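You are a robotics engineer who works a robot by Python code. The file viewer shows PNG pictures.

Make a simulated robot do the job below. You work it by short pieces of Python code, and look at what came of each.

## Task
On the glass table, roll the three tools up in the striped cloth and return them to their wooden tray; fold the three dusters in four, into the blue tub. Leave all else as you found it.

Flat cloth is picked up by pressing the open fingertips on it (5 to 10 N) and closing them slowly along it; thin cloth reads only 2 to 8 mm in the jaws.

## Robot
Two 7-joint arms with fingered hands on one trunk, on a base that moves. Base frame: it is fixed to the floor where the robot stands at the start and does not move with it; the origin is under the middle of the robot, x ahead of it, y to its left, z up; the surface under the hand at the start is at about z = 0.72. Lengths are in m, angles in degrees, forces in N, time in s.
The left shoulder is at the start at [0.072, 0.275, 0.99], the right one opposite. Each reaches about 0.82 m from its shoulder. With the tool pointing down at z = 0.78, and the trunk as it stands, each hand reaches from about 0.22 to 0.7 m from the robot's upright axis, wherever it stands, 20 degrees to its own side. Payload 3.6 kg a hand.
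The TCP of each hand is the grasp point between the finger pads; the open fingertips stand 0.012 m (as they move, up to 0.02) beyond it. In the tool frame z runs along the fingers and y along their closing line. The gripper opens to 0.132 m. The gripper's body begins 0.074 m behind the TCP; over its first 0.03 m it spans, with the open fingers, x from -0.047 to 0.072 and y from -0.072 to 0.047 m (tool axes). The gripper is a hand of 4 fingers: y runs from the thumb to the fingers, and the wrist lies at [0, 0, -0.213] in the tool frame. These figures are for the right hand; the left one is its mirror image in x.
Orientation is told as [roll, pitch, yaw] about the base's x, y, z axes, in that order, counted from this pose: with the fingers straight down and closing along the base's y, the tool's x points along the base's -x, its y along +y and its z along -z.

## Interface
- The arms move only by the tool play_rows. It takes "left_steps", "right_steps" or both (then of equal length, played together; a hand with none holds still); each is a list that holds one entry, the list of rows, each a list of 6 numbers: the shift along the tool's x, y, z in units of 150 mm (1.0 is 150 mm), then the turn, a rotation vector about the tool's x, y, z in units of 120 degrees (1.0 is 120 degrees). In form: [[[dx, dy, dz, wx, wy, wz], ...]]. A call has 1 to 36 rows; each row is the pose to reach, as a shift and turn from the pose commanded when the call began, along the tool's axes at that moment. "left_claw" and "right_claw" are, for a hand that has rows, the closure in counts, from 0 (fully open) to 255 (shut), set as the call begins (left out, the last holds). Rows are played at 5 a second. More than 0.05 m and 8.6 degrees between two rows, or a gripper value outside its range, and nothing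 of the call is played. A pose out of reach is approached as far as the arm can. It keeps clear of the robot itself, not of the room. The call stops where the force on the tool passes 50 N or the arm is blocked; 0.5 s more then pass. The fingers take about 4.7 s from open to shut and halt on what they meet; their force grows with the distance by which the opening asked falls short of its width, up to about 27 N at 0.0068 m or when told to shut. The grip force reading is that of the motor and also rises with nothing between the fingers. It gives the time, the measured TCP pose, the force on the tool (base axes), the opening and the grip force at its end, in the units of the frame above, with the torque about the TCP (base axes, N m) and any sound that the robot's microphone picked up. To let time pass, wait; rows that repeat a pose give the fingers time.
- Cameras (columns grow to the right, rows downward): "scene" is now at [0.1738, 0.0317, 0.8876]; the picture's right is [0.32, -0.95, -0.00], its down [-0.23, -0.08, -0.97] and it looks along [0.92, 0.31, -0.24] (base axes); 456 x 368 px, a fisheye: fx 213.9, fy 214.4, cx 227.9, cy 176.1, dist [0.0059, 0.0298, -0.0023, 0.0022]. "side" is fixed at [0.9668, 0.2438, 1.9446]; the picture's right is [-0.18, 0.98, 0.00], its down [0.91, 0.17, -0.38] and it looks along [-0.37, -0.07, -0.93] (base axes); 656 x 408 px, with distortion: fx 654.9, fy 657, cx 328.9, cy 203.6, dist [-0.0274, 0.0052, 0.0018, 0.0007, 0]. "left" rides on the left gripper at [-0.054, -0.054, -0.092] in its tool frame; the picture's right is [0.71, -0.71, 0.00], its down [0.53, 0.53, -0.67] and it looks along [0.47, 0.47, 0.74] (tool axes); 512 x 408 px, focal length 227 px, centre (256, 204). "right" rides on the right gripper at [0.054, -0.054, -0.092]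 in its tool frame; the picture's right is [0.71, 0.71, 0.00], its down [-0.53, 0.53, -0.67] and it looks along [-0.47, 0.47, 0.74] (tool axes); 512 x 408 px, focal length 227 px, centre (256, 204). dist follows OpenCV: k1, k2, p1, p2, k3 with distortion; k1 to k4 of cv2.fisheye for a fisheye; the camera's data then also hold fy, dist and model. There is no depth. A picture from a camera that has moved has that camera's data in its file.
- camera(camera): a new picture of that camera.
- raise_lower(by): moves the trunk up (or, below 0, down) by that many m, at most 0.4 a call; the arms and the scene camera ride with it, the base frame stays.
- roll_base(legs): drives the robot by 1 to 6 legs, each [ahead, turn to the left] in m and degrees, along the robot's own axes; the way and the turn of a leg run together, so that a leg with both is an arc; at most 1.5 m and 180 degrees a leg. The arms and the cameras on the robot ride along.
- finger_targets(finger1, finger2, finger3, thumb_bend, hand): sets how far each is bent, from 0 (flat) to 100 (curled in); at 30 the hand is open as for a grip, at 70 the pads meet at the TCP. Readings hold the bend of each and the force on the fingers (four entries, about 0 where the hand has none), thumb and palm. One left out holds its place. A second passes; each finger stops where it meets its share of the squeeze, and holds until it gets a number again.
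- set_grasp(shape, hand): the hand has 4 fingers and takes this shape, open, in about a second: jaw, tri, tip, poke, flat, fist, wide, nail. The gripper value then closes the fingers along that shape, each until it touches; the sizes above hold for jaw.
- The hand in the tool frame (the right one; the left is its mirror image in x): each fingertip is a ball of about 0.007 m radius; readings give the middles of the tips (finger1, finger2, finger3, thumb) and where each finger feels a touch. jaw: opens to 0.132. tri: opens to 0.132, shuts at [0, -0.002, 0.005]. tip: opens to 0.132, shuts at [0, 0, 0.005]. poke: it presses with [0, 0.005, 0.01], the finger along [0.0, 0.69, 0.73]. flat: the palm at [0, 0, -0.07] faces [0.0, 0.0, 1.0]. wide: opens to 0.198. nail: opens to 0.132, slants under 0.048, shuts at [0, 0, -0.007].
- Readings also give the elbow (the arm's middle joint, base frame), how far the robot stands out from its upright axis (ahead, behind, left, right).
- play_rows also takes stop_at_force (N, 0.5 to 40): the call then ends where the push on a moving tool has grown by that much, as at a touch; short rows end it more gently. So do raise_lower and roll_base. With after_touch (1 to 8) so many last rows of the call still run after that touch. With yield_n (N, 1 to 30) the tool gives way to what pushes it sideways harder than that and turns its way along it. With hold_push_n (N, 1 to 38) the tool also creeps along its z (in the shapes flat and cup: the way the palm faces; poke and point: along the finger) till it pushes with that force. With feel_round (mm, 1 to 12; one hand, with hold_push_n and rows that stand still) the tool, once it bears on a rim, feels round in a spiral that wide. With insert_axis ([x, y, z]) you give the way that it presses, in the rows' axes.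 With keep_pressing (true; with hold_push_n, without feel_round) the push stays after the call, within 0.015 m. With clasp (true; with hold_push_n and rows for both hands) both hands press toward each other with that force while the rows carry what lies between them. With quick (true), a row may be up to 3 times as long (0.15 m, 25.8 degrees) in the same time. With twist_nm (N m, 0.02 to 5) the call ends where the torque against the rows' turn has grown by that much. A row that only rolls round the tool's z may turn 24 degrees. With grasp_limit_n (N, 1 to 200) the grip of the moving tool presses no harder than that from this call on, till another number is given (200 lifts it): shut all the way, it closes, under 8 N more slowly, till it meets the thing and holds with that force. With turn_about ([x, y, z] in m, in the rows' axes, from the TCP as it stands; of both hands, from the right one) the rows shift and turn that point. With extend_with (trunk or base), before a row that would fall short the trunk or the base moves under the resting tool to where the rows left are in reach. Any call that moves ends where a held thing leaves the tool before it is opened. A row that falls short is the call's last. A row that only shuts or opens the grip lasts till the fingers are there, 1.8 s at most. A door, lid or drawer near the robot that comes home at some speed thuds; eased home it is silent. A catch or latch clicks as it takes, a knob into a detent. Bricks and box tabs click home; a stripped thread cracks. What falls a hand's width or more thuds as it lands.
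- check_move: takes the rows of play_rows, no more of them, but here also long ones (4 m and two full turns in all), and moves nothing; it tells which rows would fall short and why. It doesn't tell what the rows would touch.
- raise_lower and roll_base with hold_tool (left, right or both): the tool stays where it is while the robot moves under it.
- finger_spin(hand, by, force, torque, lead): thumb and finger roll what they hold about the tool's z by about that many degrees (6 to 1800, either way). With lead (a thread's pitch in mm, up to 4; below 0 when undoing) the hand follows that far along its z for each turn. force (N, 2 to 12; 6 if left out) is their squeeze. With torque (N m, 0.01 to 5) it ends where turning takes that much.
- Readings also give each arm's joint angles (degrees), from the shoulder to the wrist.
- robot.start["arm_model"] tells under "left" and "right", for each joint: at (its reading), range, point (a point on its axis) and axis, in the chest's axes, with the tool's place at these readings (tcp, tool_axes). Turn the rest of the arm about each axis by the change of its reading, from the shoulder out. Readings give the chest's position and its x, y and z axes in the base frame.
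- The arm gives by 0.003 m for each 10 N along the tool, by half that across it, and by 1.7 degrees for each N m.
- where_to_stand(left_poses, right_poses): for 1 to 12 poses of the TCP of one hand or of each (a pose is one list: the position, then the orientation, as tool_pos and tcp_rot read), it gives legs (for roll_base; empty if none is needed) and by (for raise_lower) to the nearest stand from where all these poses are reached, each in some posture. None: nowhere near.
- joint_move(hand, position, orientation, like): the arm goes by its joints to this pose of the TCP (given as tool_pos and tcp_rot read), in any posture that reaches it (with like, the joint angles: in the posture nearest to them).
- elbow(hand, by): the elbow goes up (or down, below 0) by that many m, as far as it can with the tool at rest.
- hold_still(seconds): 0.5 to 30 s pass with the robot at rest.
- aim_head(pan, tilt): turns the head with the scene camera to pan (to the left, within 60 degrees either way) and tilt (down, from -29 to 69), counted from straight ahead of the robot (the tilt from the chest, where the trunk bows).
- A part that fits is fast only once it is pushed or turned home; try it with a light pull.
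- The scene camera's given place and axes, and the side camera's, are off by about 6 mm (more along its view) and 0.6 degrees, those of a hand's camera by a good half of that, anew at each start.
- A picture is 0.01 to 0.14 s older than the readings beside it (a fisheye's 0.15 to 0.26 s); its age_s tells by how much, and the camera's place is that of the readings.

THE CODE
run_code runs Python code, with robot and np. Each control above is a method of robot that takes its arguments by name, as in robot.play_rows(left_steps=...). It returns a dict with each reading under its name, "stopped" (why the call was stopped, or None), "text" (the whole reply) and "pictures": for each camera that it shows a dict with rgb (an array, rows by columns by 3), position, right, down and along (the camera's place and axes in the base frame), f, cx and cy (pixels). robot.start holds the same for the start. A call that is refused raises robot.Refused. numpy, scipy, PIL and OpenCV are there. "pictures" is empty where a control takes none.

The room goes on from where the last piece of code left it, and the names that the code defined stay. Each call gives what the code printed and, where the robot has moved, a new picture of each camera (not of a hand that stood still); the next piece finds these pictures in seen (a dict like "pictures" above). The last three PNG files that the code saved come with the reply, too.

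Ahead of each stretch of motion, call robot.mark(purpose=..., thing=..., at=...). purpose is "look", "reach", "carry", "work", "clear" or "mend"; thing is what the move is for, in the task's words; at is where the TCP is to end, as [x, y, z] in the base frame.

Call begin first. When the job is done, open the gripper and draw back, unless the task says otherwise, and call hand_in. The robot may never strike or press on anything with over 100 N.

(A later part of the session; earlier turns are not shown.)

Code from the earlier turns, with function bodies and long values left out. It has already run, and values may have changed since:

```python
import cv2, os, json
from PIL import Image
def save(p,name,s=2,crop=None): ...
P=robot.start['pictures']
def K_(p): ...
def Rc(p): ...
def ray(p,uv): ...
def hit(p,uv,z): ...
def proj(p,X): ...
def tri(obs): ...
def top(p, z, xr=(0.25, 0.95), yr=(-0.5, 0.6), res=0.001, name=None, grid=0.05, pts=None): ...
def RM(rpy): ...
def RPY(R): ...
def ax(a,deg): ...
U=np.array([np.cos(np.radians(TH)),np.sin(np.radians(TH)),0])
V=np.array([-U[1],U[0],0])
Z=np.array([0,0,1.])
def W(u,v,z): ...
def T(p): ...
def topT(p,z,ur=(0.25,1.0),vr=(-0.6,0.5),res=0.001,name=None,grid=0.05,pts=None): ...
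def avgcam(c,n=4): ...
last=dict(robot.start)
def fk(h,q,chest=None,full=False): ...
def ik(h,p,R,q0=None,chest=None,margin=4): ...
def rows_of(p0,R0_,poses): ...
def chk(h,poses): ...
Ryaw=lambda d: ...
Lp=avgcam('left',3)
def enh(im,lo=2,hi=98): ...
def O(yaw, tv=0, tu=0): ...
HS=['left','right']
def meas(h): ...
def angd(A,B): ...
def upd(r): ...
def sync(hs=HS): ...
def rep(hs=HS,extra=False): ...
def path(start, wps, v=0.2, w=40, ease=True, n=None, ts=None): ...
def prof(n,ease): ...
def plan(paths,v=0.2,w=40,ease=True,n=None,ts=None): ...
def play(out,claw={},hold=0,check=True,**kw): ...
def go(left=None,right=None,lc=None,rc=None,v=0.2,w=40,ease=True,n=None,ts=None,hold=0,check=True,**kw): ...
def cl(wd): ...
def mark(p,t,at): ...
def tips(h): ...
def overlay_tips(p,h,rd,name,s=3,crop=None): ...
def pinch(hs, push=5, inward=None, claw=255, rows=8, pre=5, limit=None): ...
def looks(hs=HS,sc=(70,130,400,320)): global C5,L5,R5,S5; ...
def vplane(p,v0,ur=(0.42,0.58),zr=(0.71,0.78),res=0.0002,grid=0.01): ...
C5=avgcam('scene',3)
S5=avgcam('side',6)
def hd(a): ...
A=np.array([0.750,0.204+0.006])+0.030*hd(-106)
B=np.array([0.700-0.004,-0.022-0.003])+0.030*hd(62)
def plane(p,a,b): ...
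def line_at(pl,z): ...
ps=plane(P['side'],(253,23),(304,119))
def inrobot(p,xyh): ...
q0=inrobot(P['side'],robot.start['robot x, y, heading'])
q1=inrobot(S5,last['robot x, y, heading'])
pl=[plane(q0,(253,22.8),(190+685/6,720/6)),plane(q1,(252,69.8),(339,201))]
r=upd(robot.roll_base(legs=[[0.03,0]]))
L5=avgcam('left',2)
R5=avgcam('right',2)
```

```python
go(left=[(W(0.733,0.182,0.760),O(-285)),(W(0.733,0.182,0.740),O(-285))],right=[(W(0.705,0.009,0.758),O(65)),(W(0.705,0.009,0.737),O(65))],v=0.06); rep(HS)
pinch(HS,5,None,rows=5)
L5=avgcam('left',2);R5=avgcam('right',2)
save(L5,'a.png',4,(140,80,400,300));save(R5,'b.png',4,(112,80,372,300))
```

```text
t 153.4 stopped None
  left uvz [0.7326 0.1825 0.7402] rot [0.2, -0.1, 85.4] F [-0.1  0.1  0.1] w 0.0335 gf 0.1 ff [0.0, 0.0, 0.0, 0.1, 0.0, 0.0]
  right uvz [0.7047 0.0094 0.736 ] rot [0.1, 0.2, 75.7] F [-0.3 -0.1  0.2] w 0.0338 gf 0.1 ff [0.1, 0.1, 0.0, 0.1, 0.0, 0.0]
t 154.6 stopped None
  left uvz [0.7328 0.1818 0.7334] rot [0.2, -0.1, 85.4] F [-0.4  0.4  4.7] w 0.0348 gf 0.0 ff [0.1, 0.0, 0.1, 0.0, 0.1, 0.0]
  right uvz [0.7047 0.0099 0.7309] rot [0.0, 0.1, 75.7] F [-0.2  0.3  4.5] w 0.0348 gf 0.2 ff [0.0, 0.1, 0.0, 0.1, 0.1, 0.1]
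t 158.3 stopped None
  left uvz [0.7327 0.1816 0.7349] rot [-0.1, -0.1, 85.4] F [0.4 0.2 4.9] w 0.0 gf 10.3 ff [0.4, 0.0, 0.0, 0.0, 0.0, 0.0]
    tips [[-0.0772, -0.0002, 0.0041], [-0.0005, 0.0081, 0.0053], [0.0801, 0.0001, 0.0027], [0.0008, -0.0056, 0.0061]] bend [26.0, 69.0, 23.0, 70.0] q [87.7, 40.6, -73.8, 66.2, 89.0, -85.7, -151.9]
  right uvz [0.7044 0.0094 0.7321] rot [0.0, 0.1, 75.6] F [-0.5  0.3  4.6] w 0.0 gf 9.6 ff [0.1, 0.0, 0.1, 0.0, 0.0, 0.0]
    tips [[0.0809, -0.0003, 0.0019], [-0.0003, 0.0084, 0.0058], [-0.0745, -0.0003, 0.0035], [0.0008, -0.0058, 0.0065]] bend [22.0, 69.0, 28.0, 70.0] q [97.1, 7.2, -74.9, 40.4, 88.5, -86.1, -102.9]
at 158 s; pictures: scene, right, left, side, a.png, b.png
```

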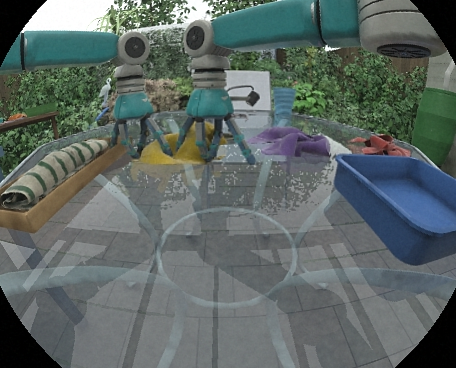

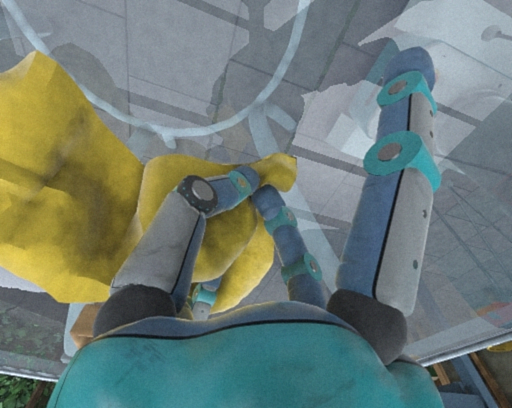

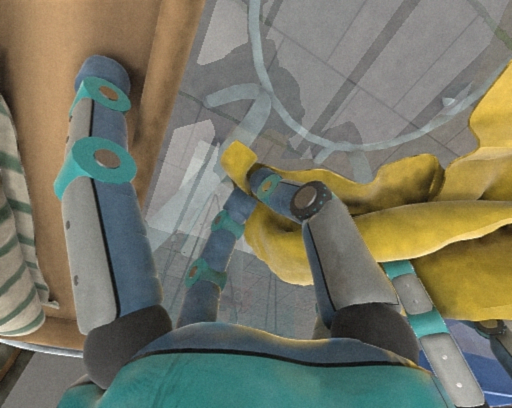

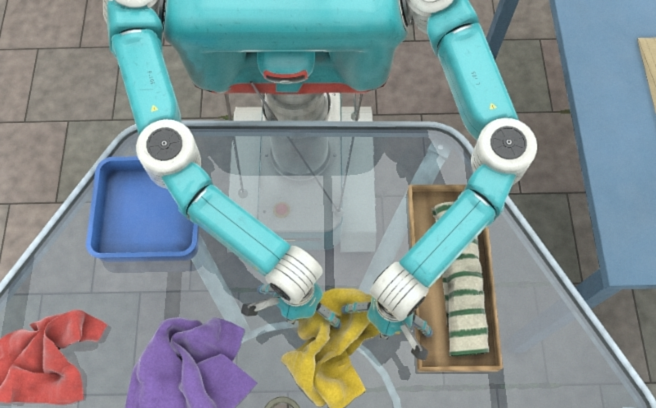

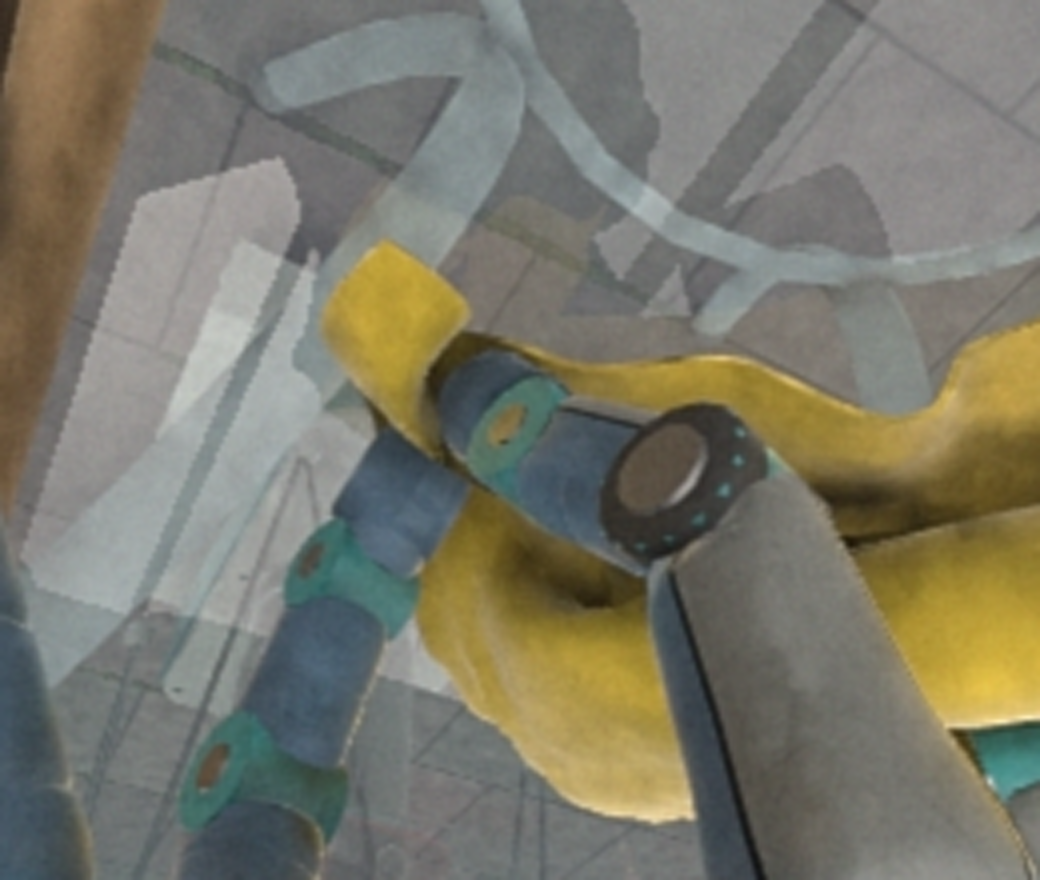

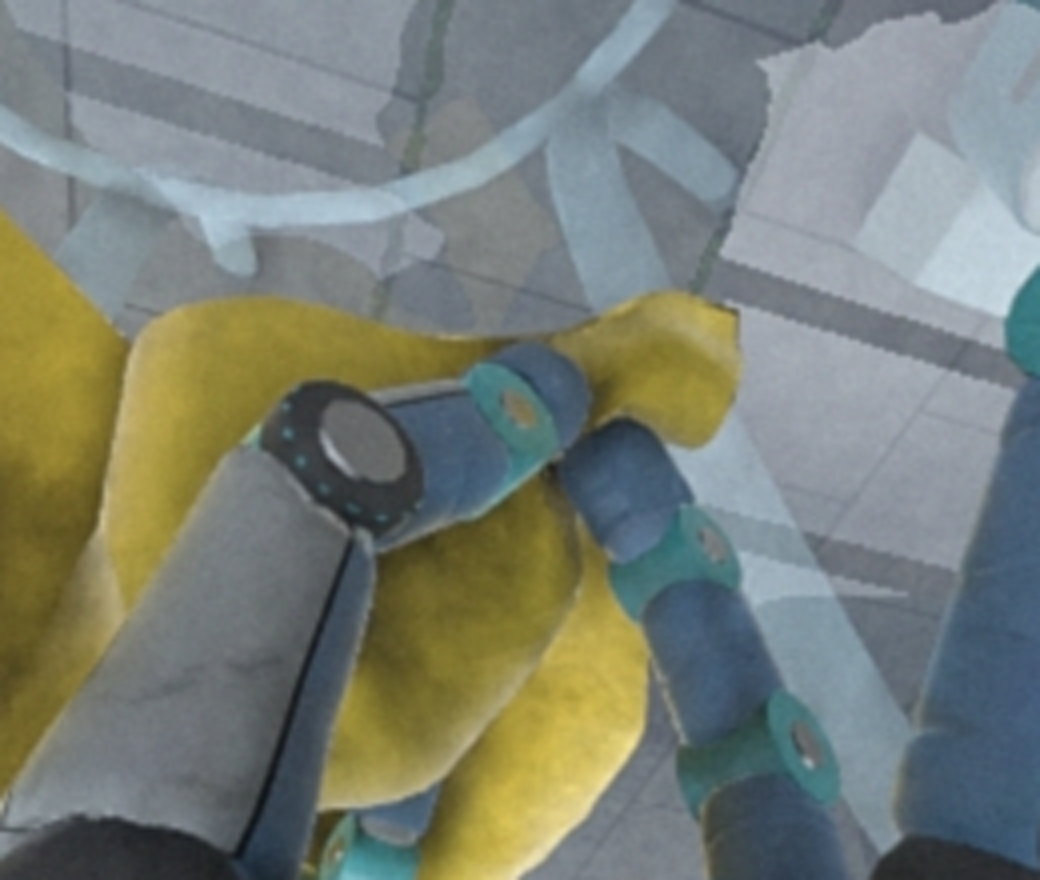

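```python
mark('carry','yellow duster',W(0.58,0.12,0.90))
go(left=[(W(0.733,0.184,0.765),O(-285)),(W(0.71,0.175,0.81),O(-275)),(W(0.63,0.135,0.88),O(-240,-5))],right=[(W(0.705,0.009,0.762),O(65)),(W(0.685,-0.01,0.81),O(60)),(W(0.62,-0.075,0.88),O(48,-5))],v=0.1,w=25,stop_at_force=None) if False else None
go(left=[(W(0.733,0.184,0.765),O(-285)),(W(0.71,0.175,0.81),O(-275)),(W(0.63,0.135,0.88),O(-240,-5))],right=[(W(0.705,0.009,0.762),O(65)),(W(0.685,-0.01,0.81),O(60)),(W(0.62,-0.075,0.88),O(48,-5))],ts=[0.7,0.7,1.6]); rep(HS,True)
def look2(sc=(60,0,400,260),ur=(0.36,0.90),vr=(-0.25,0.30),z=0.725,hs=HS):
    global L5,R5,C5,S5
    ims=[]
    for h in hs:
        p=avgcam(h,2); ims.append(cv2.resize(p['rgb'][0:340,30:482],None,fx=1.7,fy=1.7,interpolation=cv2.INTER_CUBIC))
        if h=='left': L5=p
        else: R5=p
    if ims: Image.fromarray(np.hstack(ims)).save('a.png')
    C5=avgcam('scene',3);S5=avgcam('side',3)
    save(C5,'b.png',3.5,sc)
    topT(S5,z,ur=ur,vr=vr,res=0.0006,name='c.png',grid=0.02)
look2()
```

```text
t 161.8 stopped None
  left uvz [0.6306 0.1352 0.8778] rot [-4.4, 2.5, 130.4] F [-0.1 -0.4  0.3] w 0.0 gf 9.9 ff [0.1, 0.0, 0.0, 0.0, 0.0, 0.1]
    tips [[-0.0754, -0.0004, 0.0039], [0.0002, 0.0071, 0.0058], [0.0801, 0.0001, 0.0027], [0.0002, -0.0058, 0.0061]] bend [28.0, 69.0, 23.0, 70.0] q [99.5, 51.7, -67.6, 98.5, 97.0, -95.3, -81.2]
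  right uvz [ 0.6194 -0.0745  0.8769] rot [-3.4, -3.3, 58.3] F [ 0.1  0.4 -0.4] w 0.0 gf 9.5 ff [0.0, 0.0, 0.0, 0.0, 0.1, 0.1]
    tips [[0.0759, -0.0004, 0.0041], [-0.0003, 0.0084, 0.0058], [-0.0745, -0.0003, 0.0035], [0.0008, -0.0058, 0.0065]] bend [28.0, 69.0, 28.0, 70.0] q [102.1, 37.2, -66.3, 91.7, 94.8, -97.2, -61.0]
at 162 s; pictures: scene, right, left, side, a.png, b.png, c.png
```

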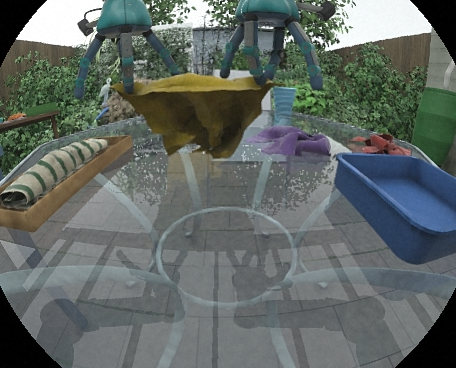

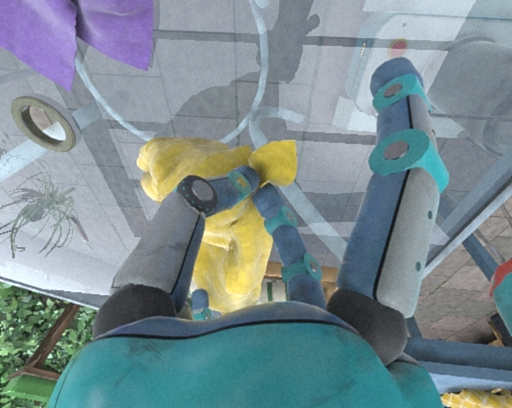

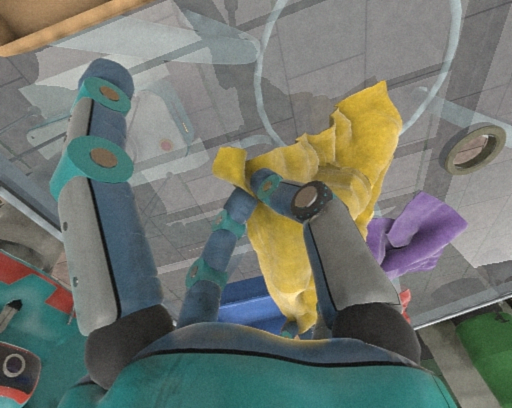

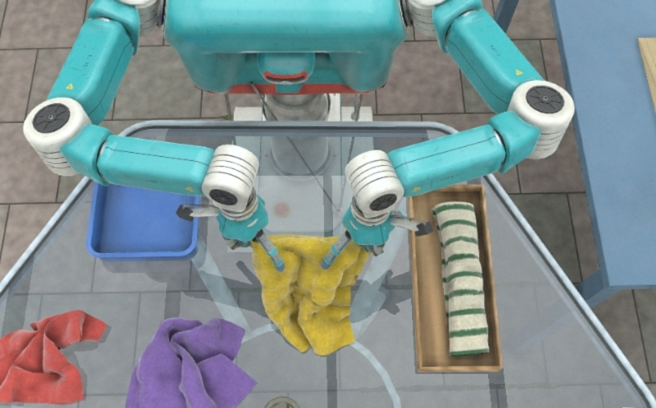

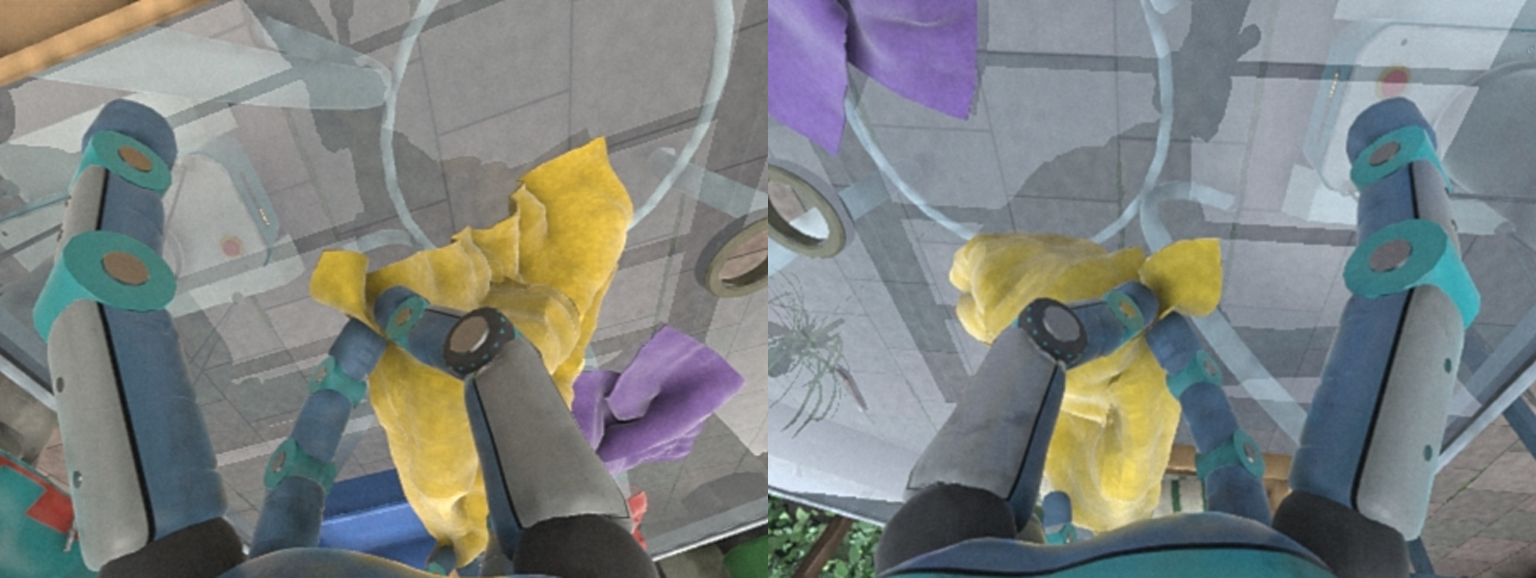

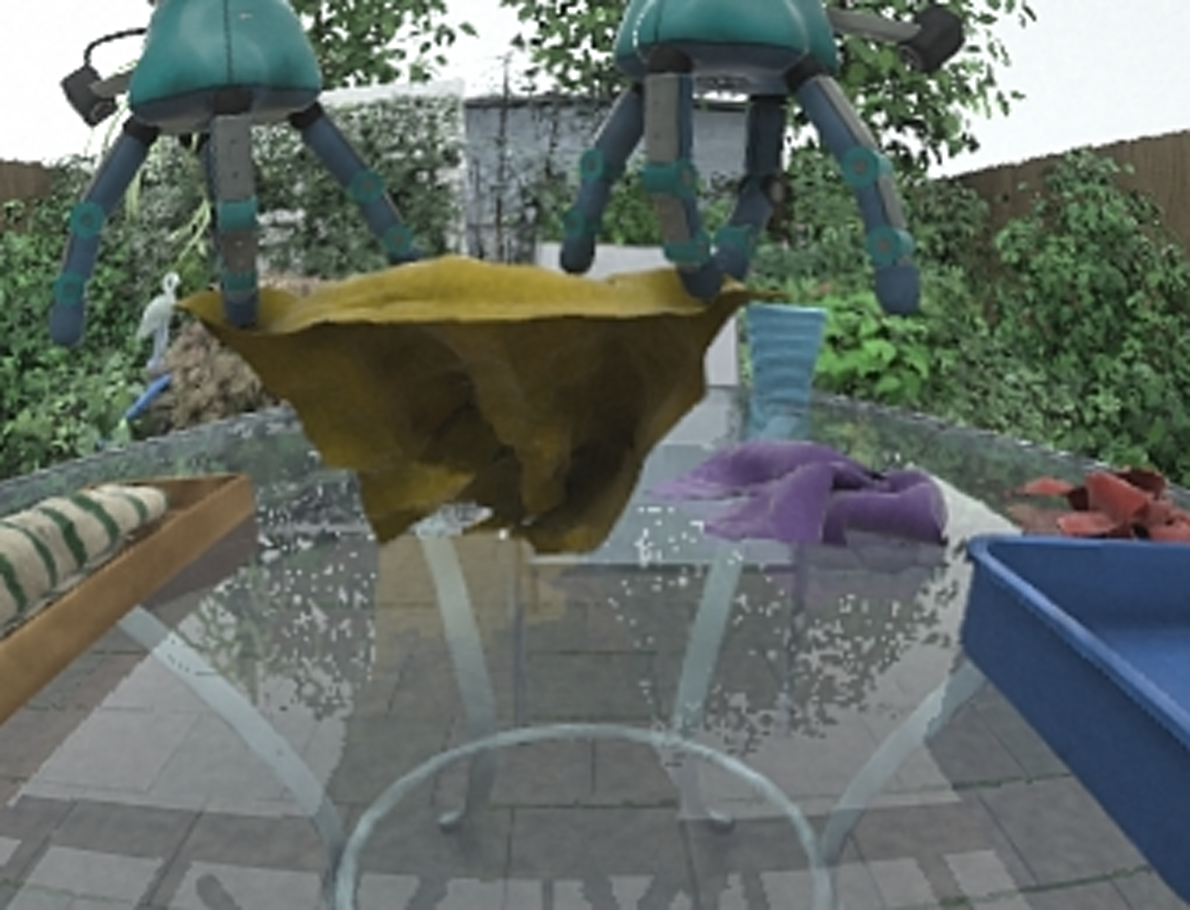

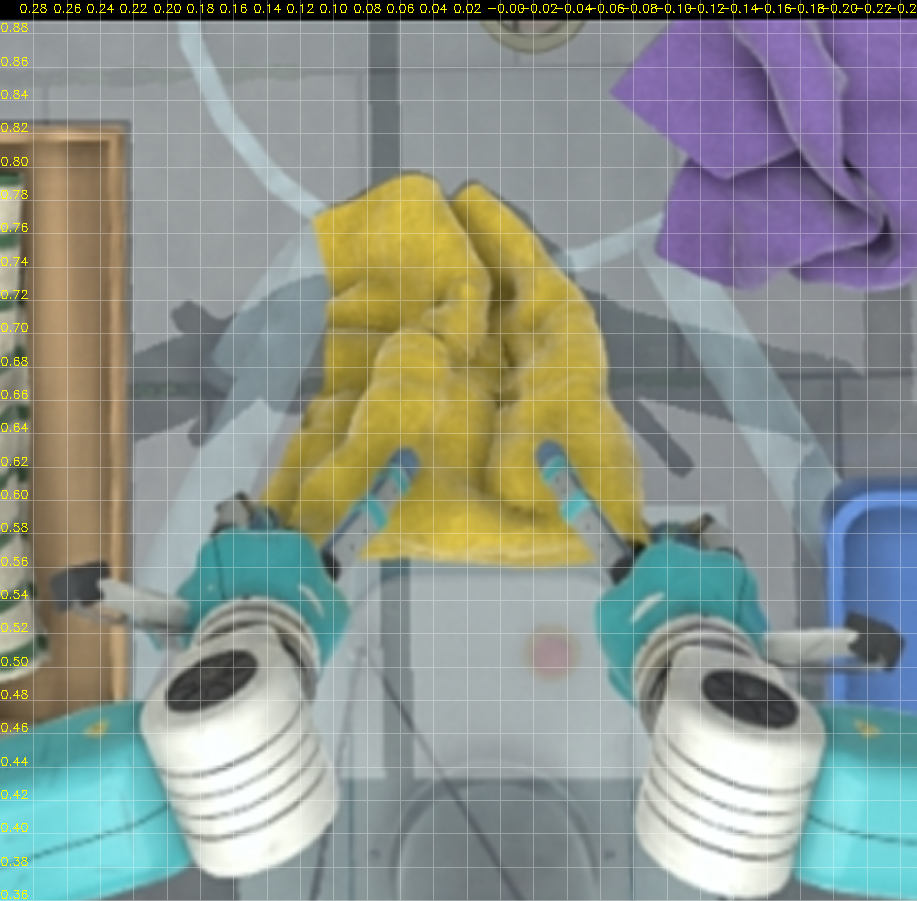

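```python
mark('work','yellow duster (spread out)',W(0.56,0.122,1.02))
go(left=[(W(0.59,0.126,0.95),O(-230,-10)),(W(0.56,0.122,1.02),O(-225,-15))],right=[(W(0.583,-0.088,0.95),O(46,-10)),(W(0.554,-0.094,1.02),O(45,-15))],v=0.12,w=25); rep(HS)
look2(sc=(60,0,400,260))
```

```text
t 164.0 stopped None
  left uvz [0.5609 0.1229 1.0171] rot [-10.6, 10.5, 144.4] F [-0.1 -1.2  0.5] w 0.0 gf 10.0 ff [0.0, 0.0, 0.0, 0.0, 0.0, 0.0]
  right uvz [ 0.5543 -0.0936  1.0171] rot [-10.5, -10.4, 56.3] F [ 0.   1.1 -0.3] w 0.0 gf 9.8 ff [0.0, 0.0, 0.0, 0.1, 0.0, 0.1]
at 169 s; pictures: scene, right, left, side, a.png, b.png, c.png
```

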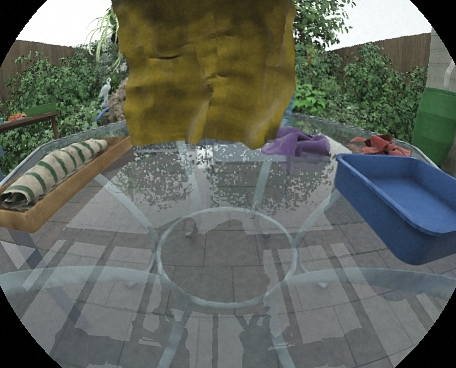

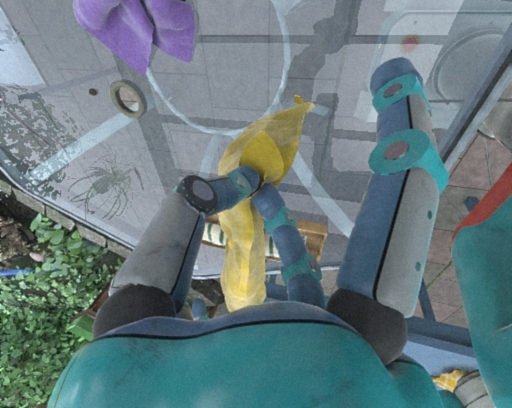

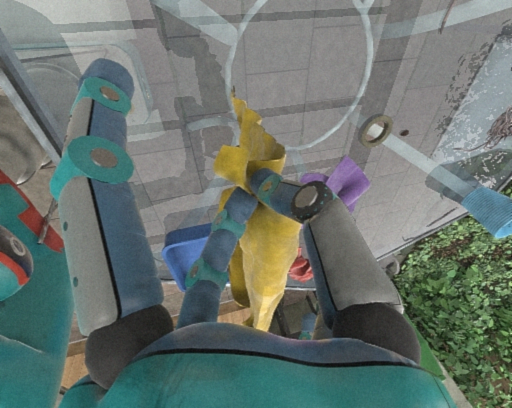

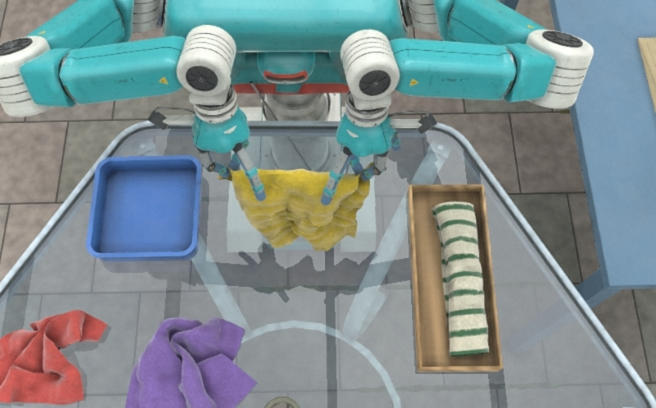

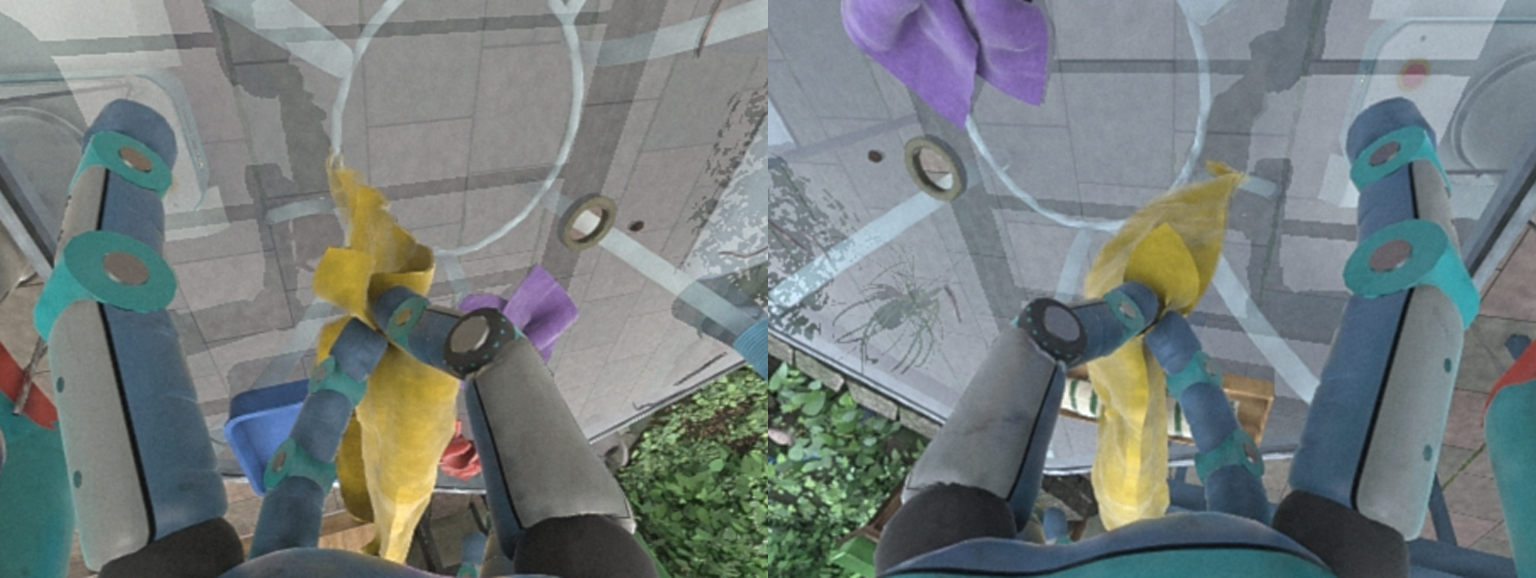

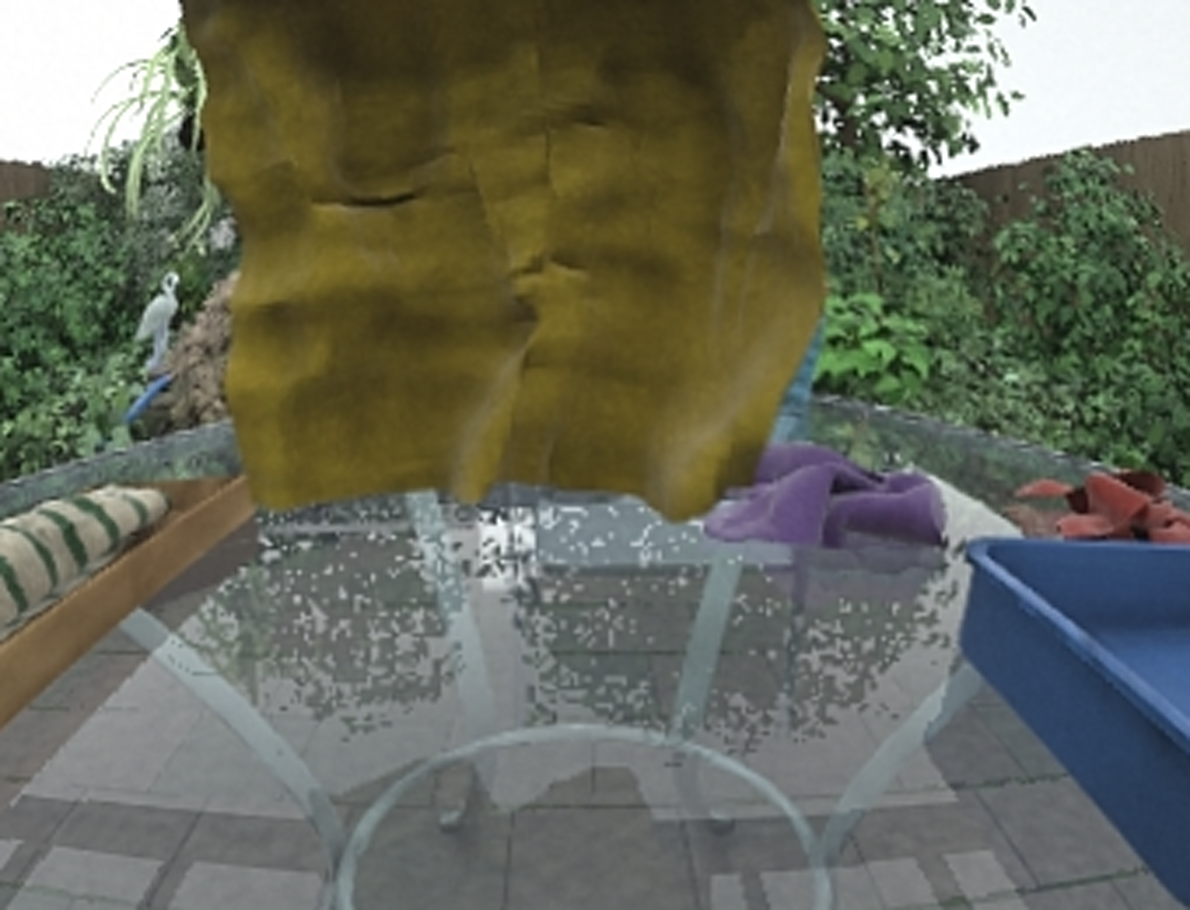

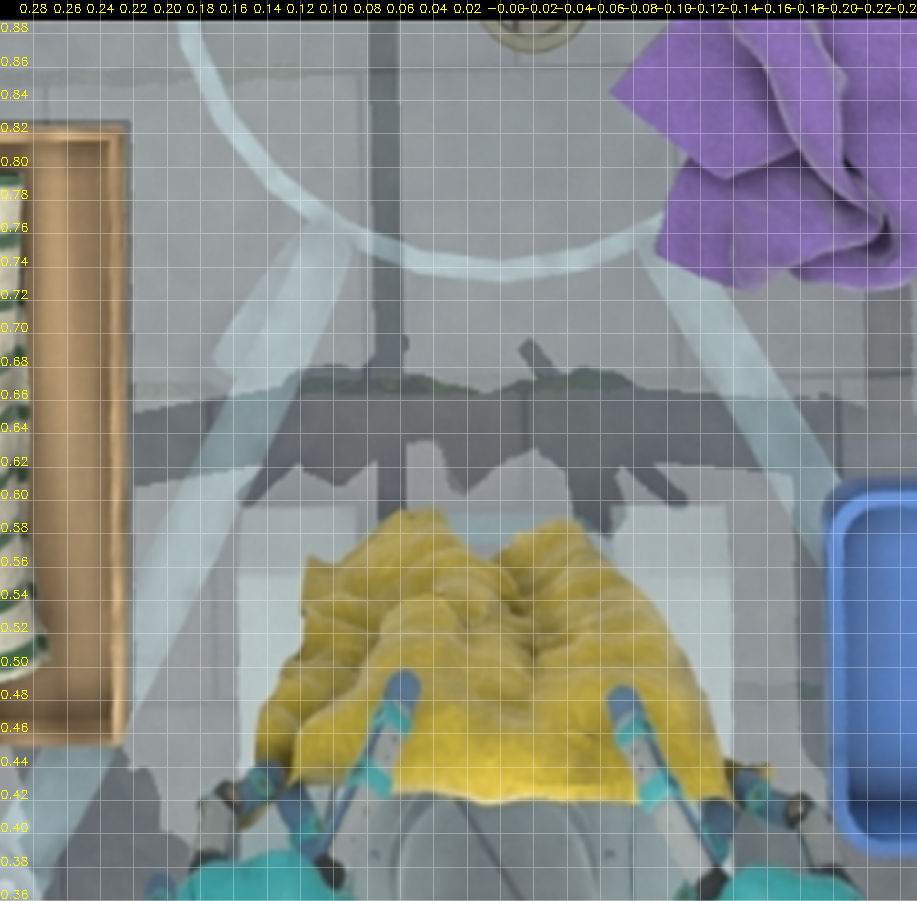

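```python
def uplane(p,u0,vr=(-0.2,0.22),zr=(0.70,1.05),res=0.0005,grid=0.02,gam=1.0):
    vs=np.arange(vr[1],vr[0],-res); zs=np.arange(zr[1],zr[0],-res)
    ZZ,VV=np.meshgrid(zs,vs,indexing='ij')
    X=u0*U+VV.ravel()[:,None]*V+ZZ.ravel()[:,None]*Z
    uv=np.nan_to_num(proj(p,X),nan=-10).astype(np.float32).reshape(VV.shape+(2,))
    im=np.ascontiguousarray(cv2.remap(p['rgb'],uv[...,0],uv[...,1],cv2.INTER_CUBIC)); im=(255*(im/255.)**gam).astype(np.uint8); ov=im.copy()
    gv=np.arange(np.ceil(vr[0]/grid)*grid,vr[1],grid); gz=np.arange(np.ceil(zr[0]/grid)*grid,zr[1],grid)
    for v in gv: c=int(round((vr[1]-v)/res)); cv2.line(ov,(c,0),(c,im.shape[0]),(255,255,255),1)
    for z in gz: r=int(round((zr[1]-z)/res)); cv2.line(ov,(0,r),(im.shape[1],r),(255,255,255),1)
    im=cv2.addWeighted(im,0.8,ov,0.2,0)
    for v in gv: cv2.putText(im,'%.2f'%v,(int((vr[1]-v)/res)-16,12),0,0.35,(255,0,0),1)
    for z in gz: cv2.putText(im,'%.2f'%z,(0,int((zr[1]-z)/res)),0,0.4,(255,0,0),1)
    return im
def cam(c): 
    r=robot.camera(camera=c); return r['pictures'][c]
C5=cam('scene');S5=cam('side');R5=cam('right')
Image.fromarray(uplane(C5,0.565,gam=0.6)).save('a.png'); save(S5,'b.png',6,(210,150,400,270)); save(R5,'c.png',6,(180,70,350,320))
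```

```text
at 169 s; pictures: a.png, b.png, c.png
```

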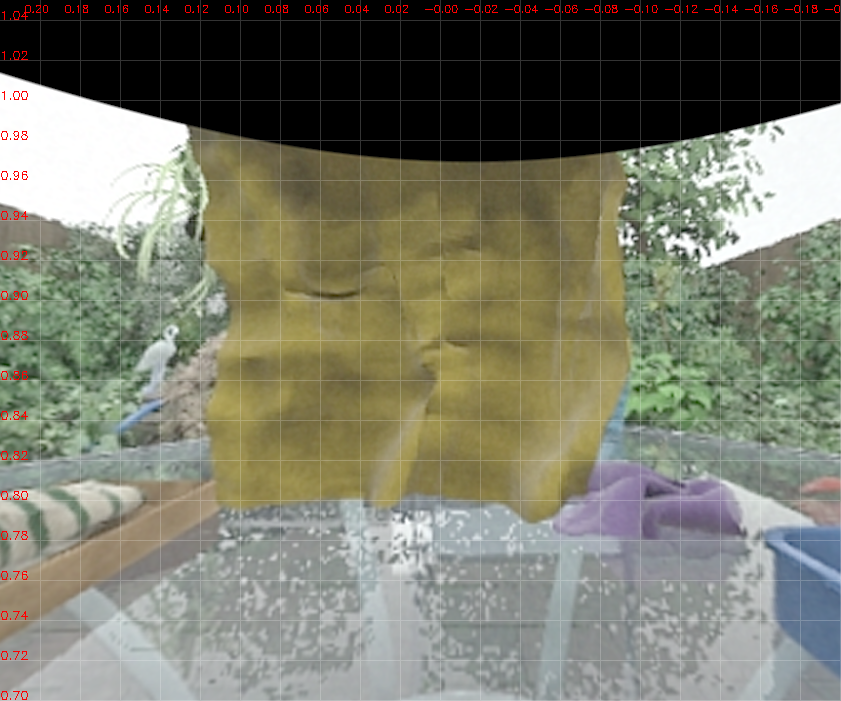

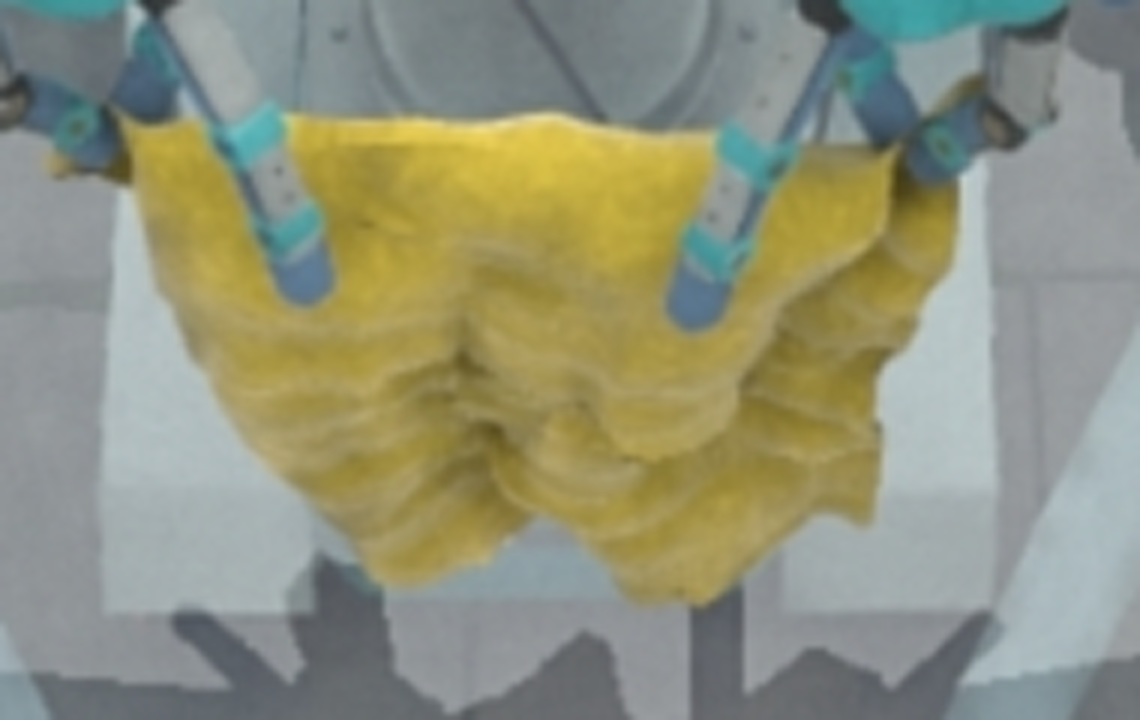

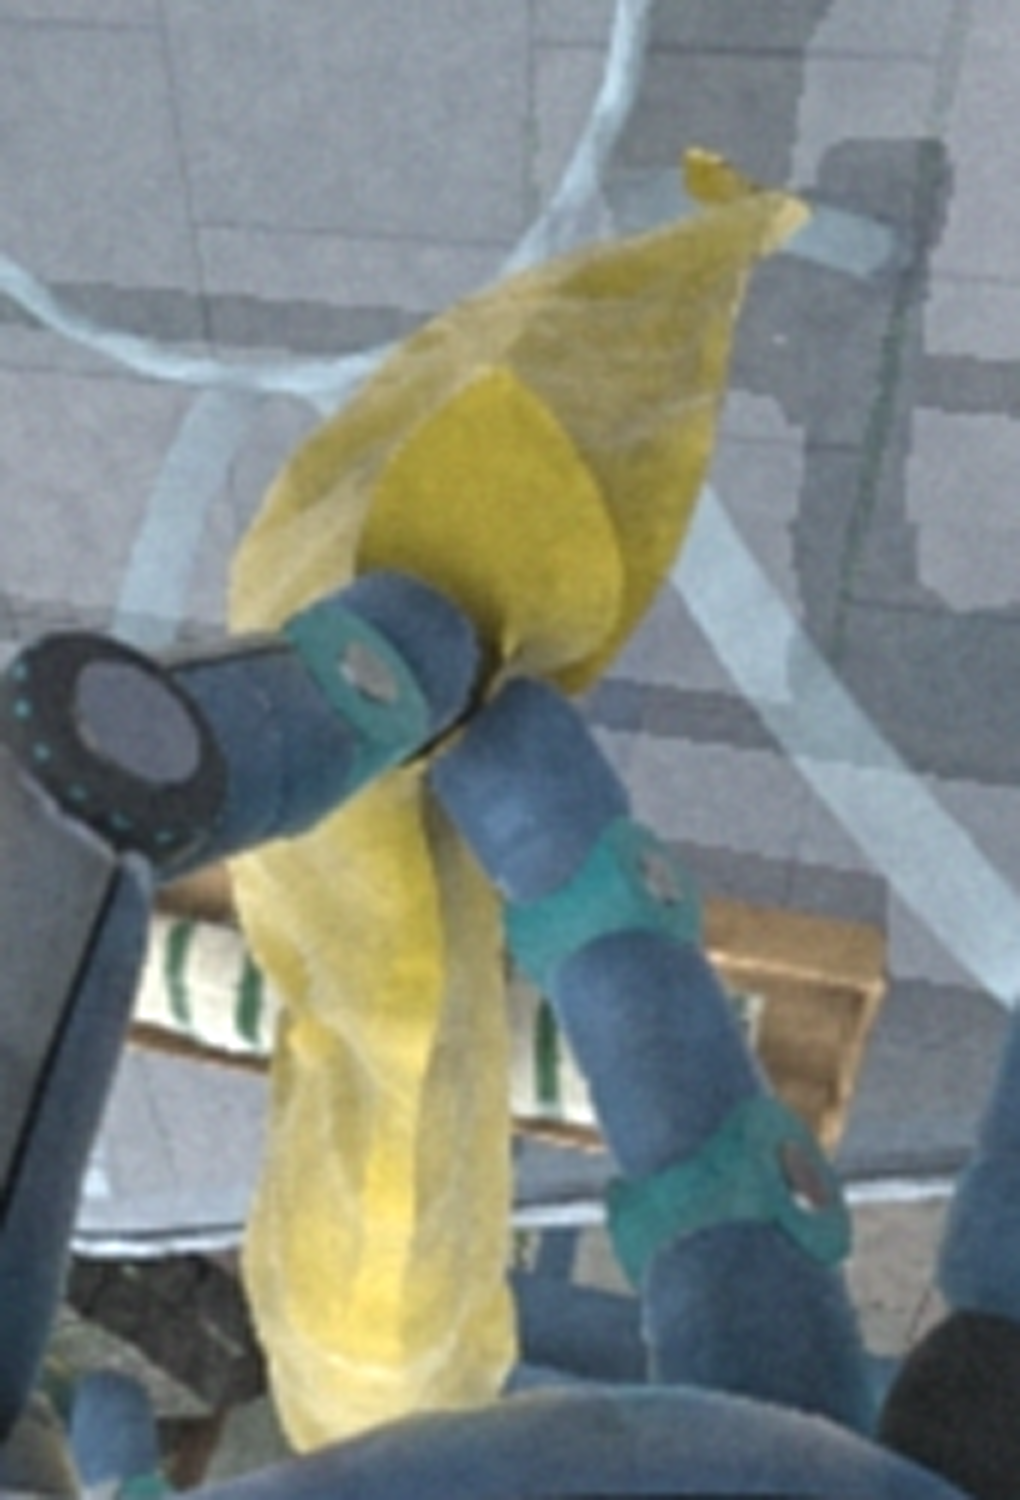

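```python
def both(pts,vl,vr,**kw):
    # pts: (u,z,lean); hands keep their sideways places and their corner yaw
    return go(left=[(W(u+0.003,vl,z),O(YL,tv)) for u,z,tv in pts],right=[(W(u-0.003,vr,z-0.001),O(YR,tv)) for u,z,tv in pts],**kw)
YL,YR=-225,45
mark('work','yellow duster (spread out)',W(0.67,0.122,0.79))
both([(0.50,0.995,-12),(0.468,0.965,-8),(0.478,0.943,-5),(0.525,0.905,0),(0.60,0.85,0),(0.67,0.795,0)],0.122,-0.094,ts=[0.9,0.7,0.5,0.8,1.0,1.0]); rep(HS)
look2(sc=(60,20,400,260),ur=(0.36,0.80))
```

```text
t 174.1 stopped None
  left uvz [0.6736 0.1227 0.7922] rot [0.1, 0.0, 145.2] F [ 0.  -0.3  0.3] w 0.0 gf 10.2 ff [0.1, 0.1, 0.0, 0.0, 0.0, 0.0]
  right uvz [ 0.6667 -0.0941  0.7913] rot [0.1, -0.1, 55.5] F [-0.5  0.2  0.1] w 0.0 gf 10.1 ff [0.0, 0.0, 0.0, 0.0, 0.0, 0.0]
at 174 s; pictures: scene, right, left, side, a.png, b.png, c.png
```

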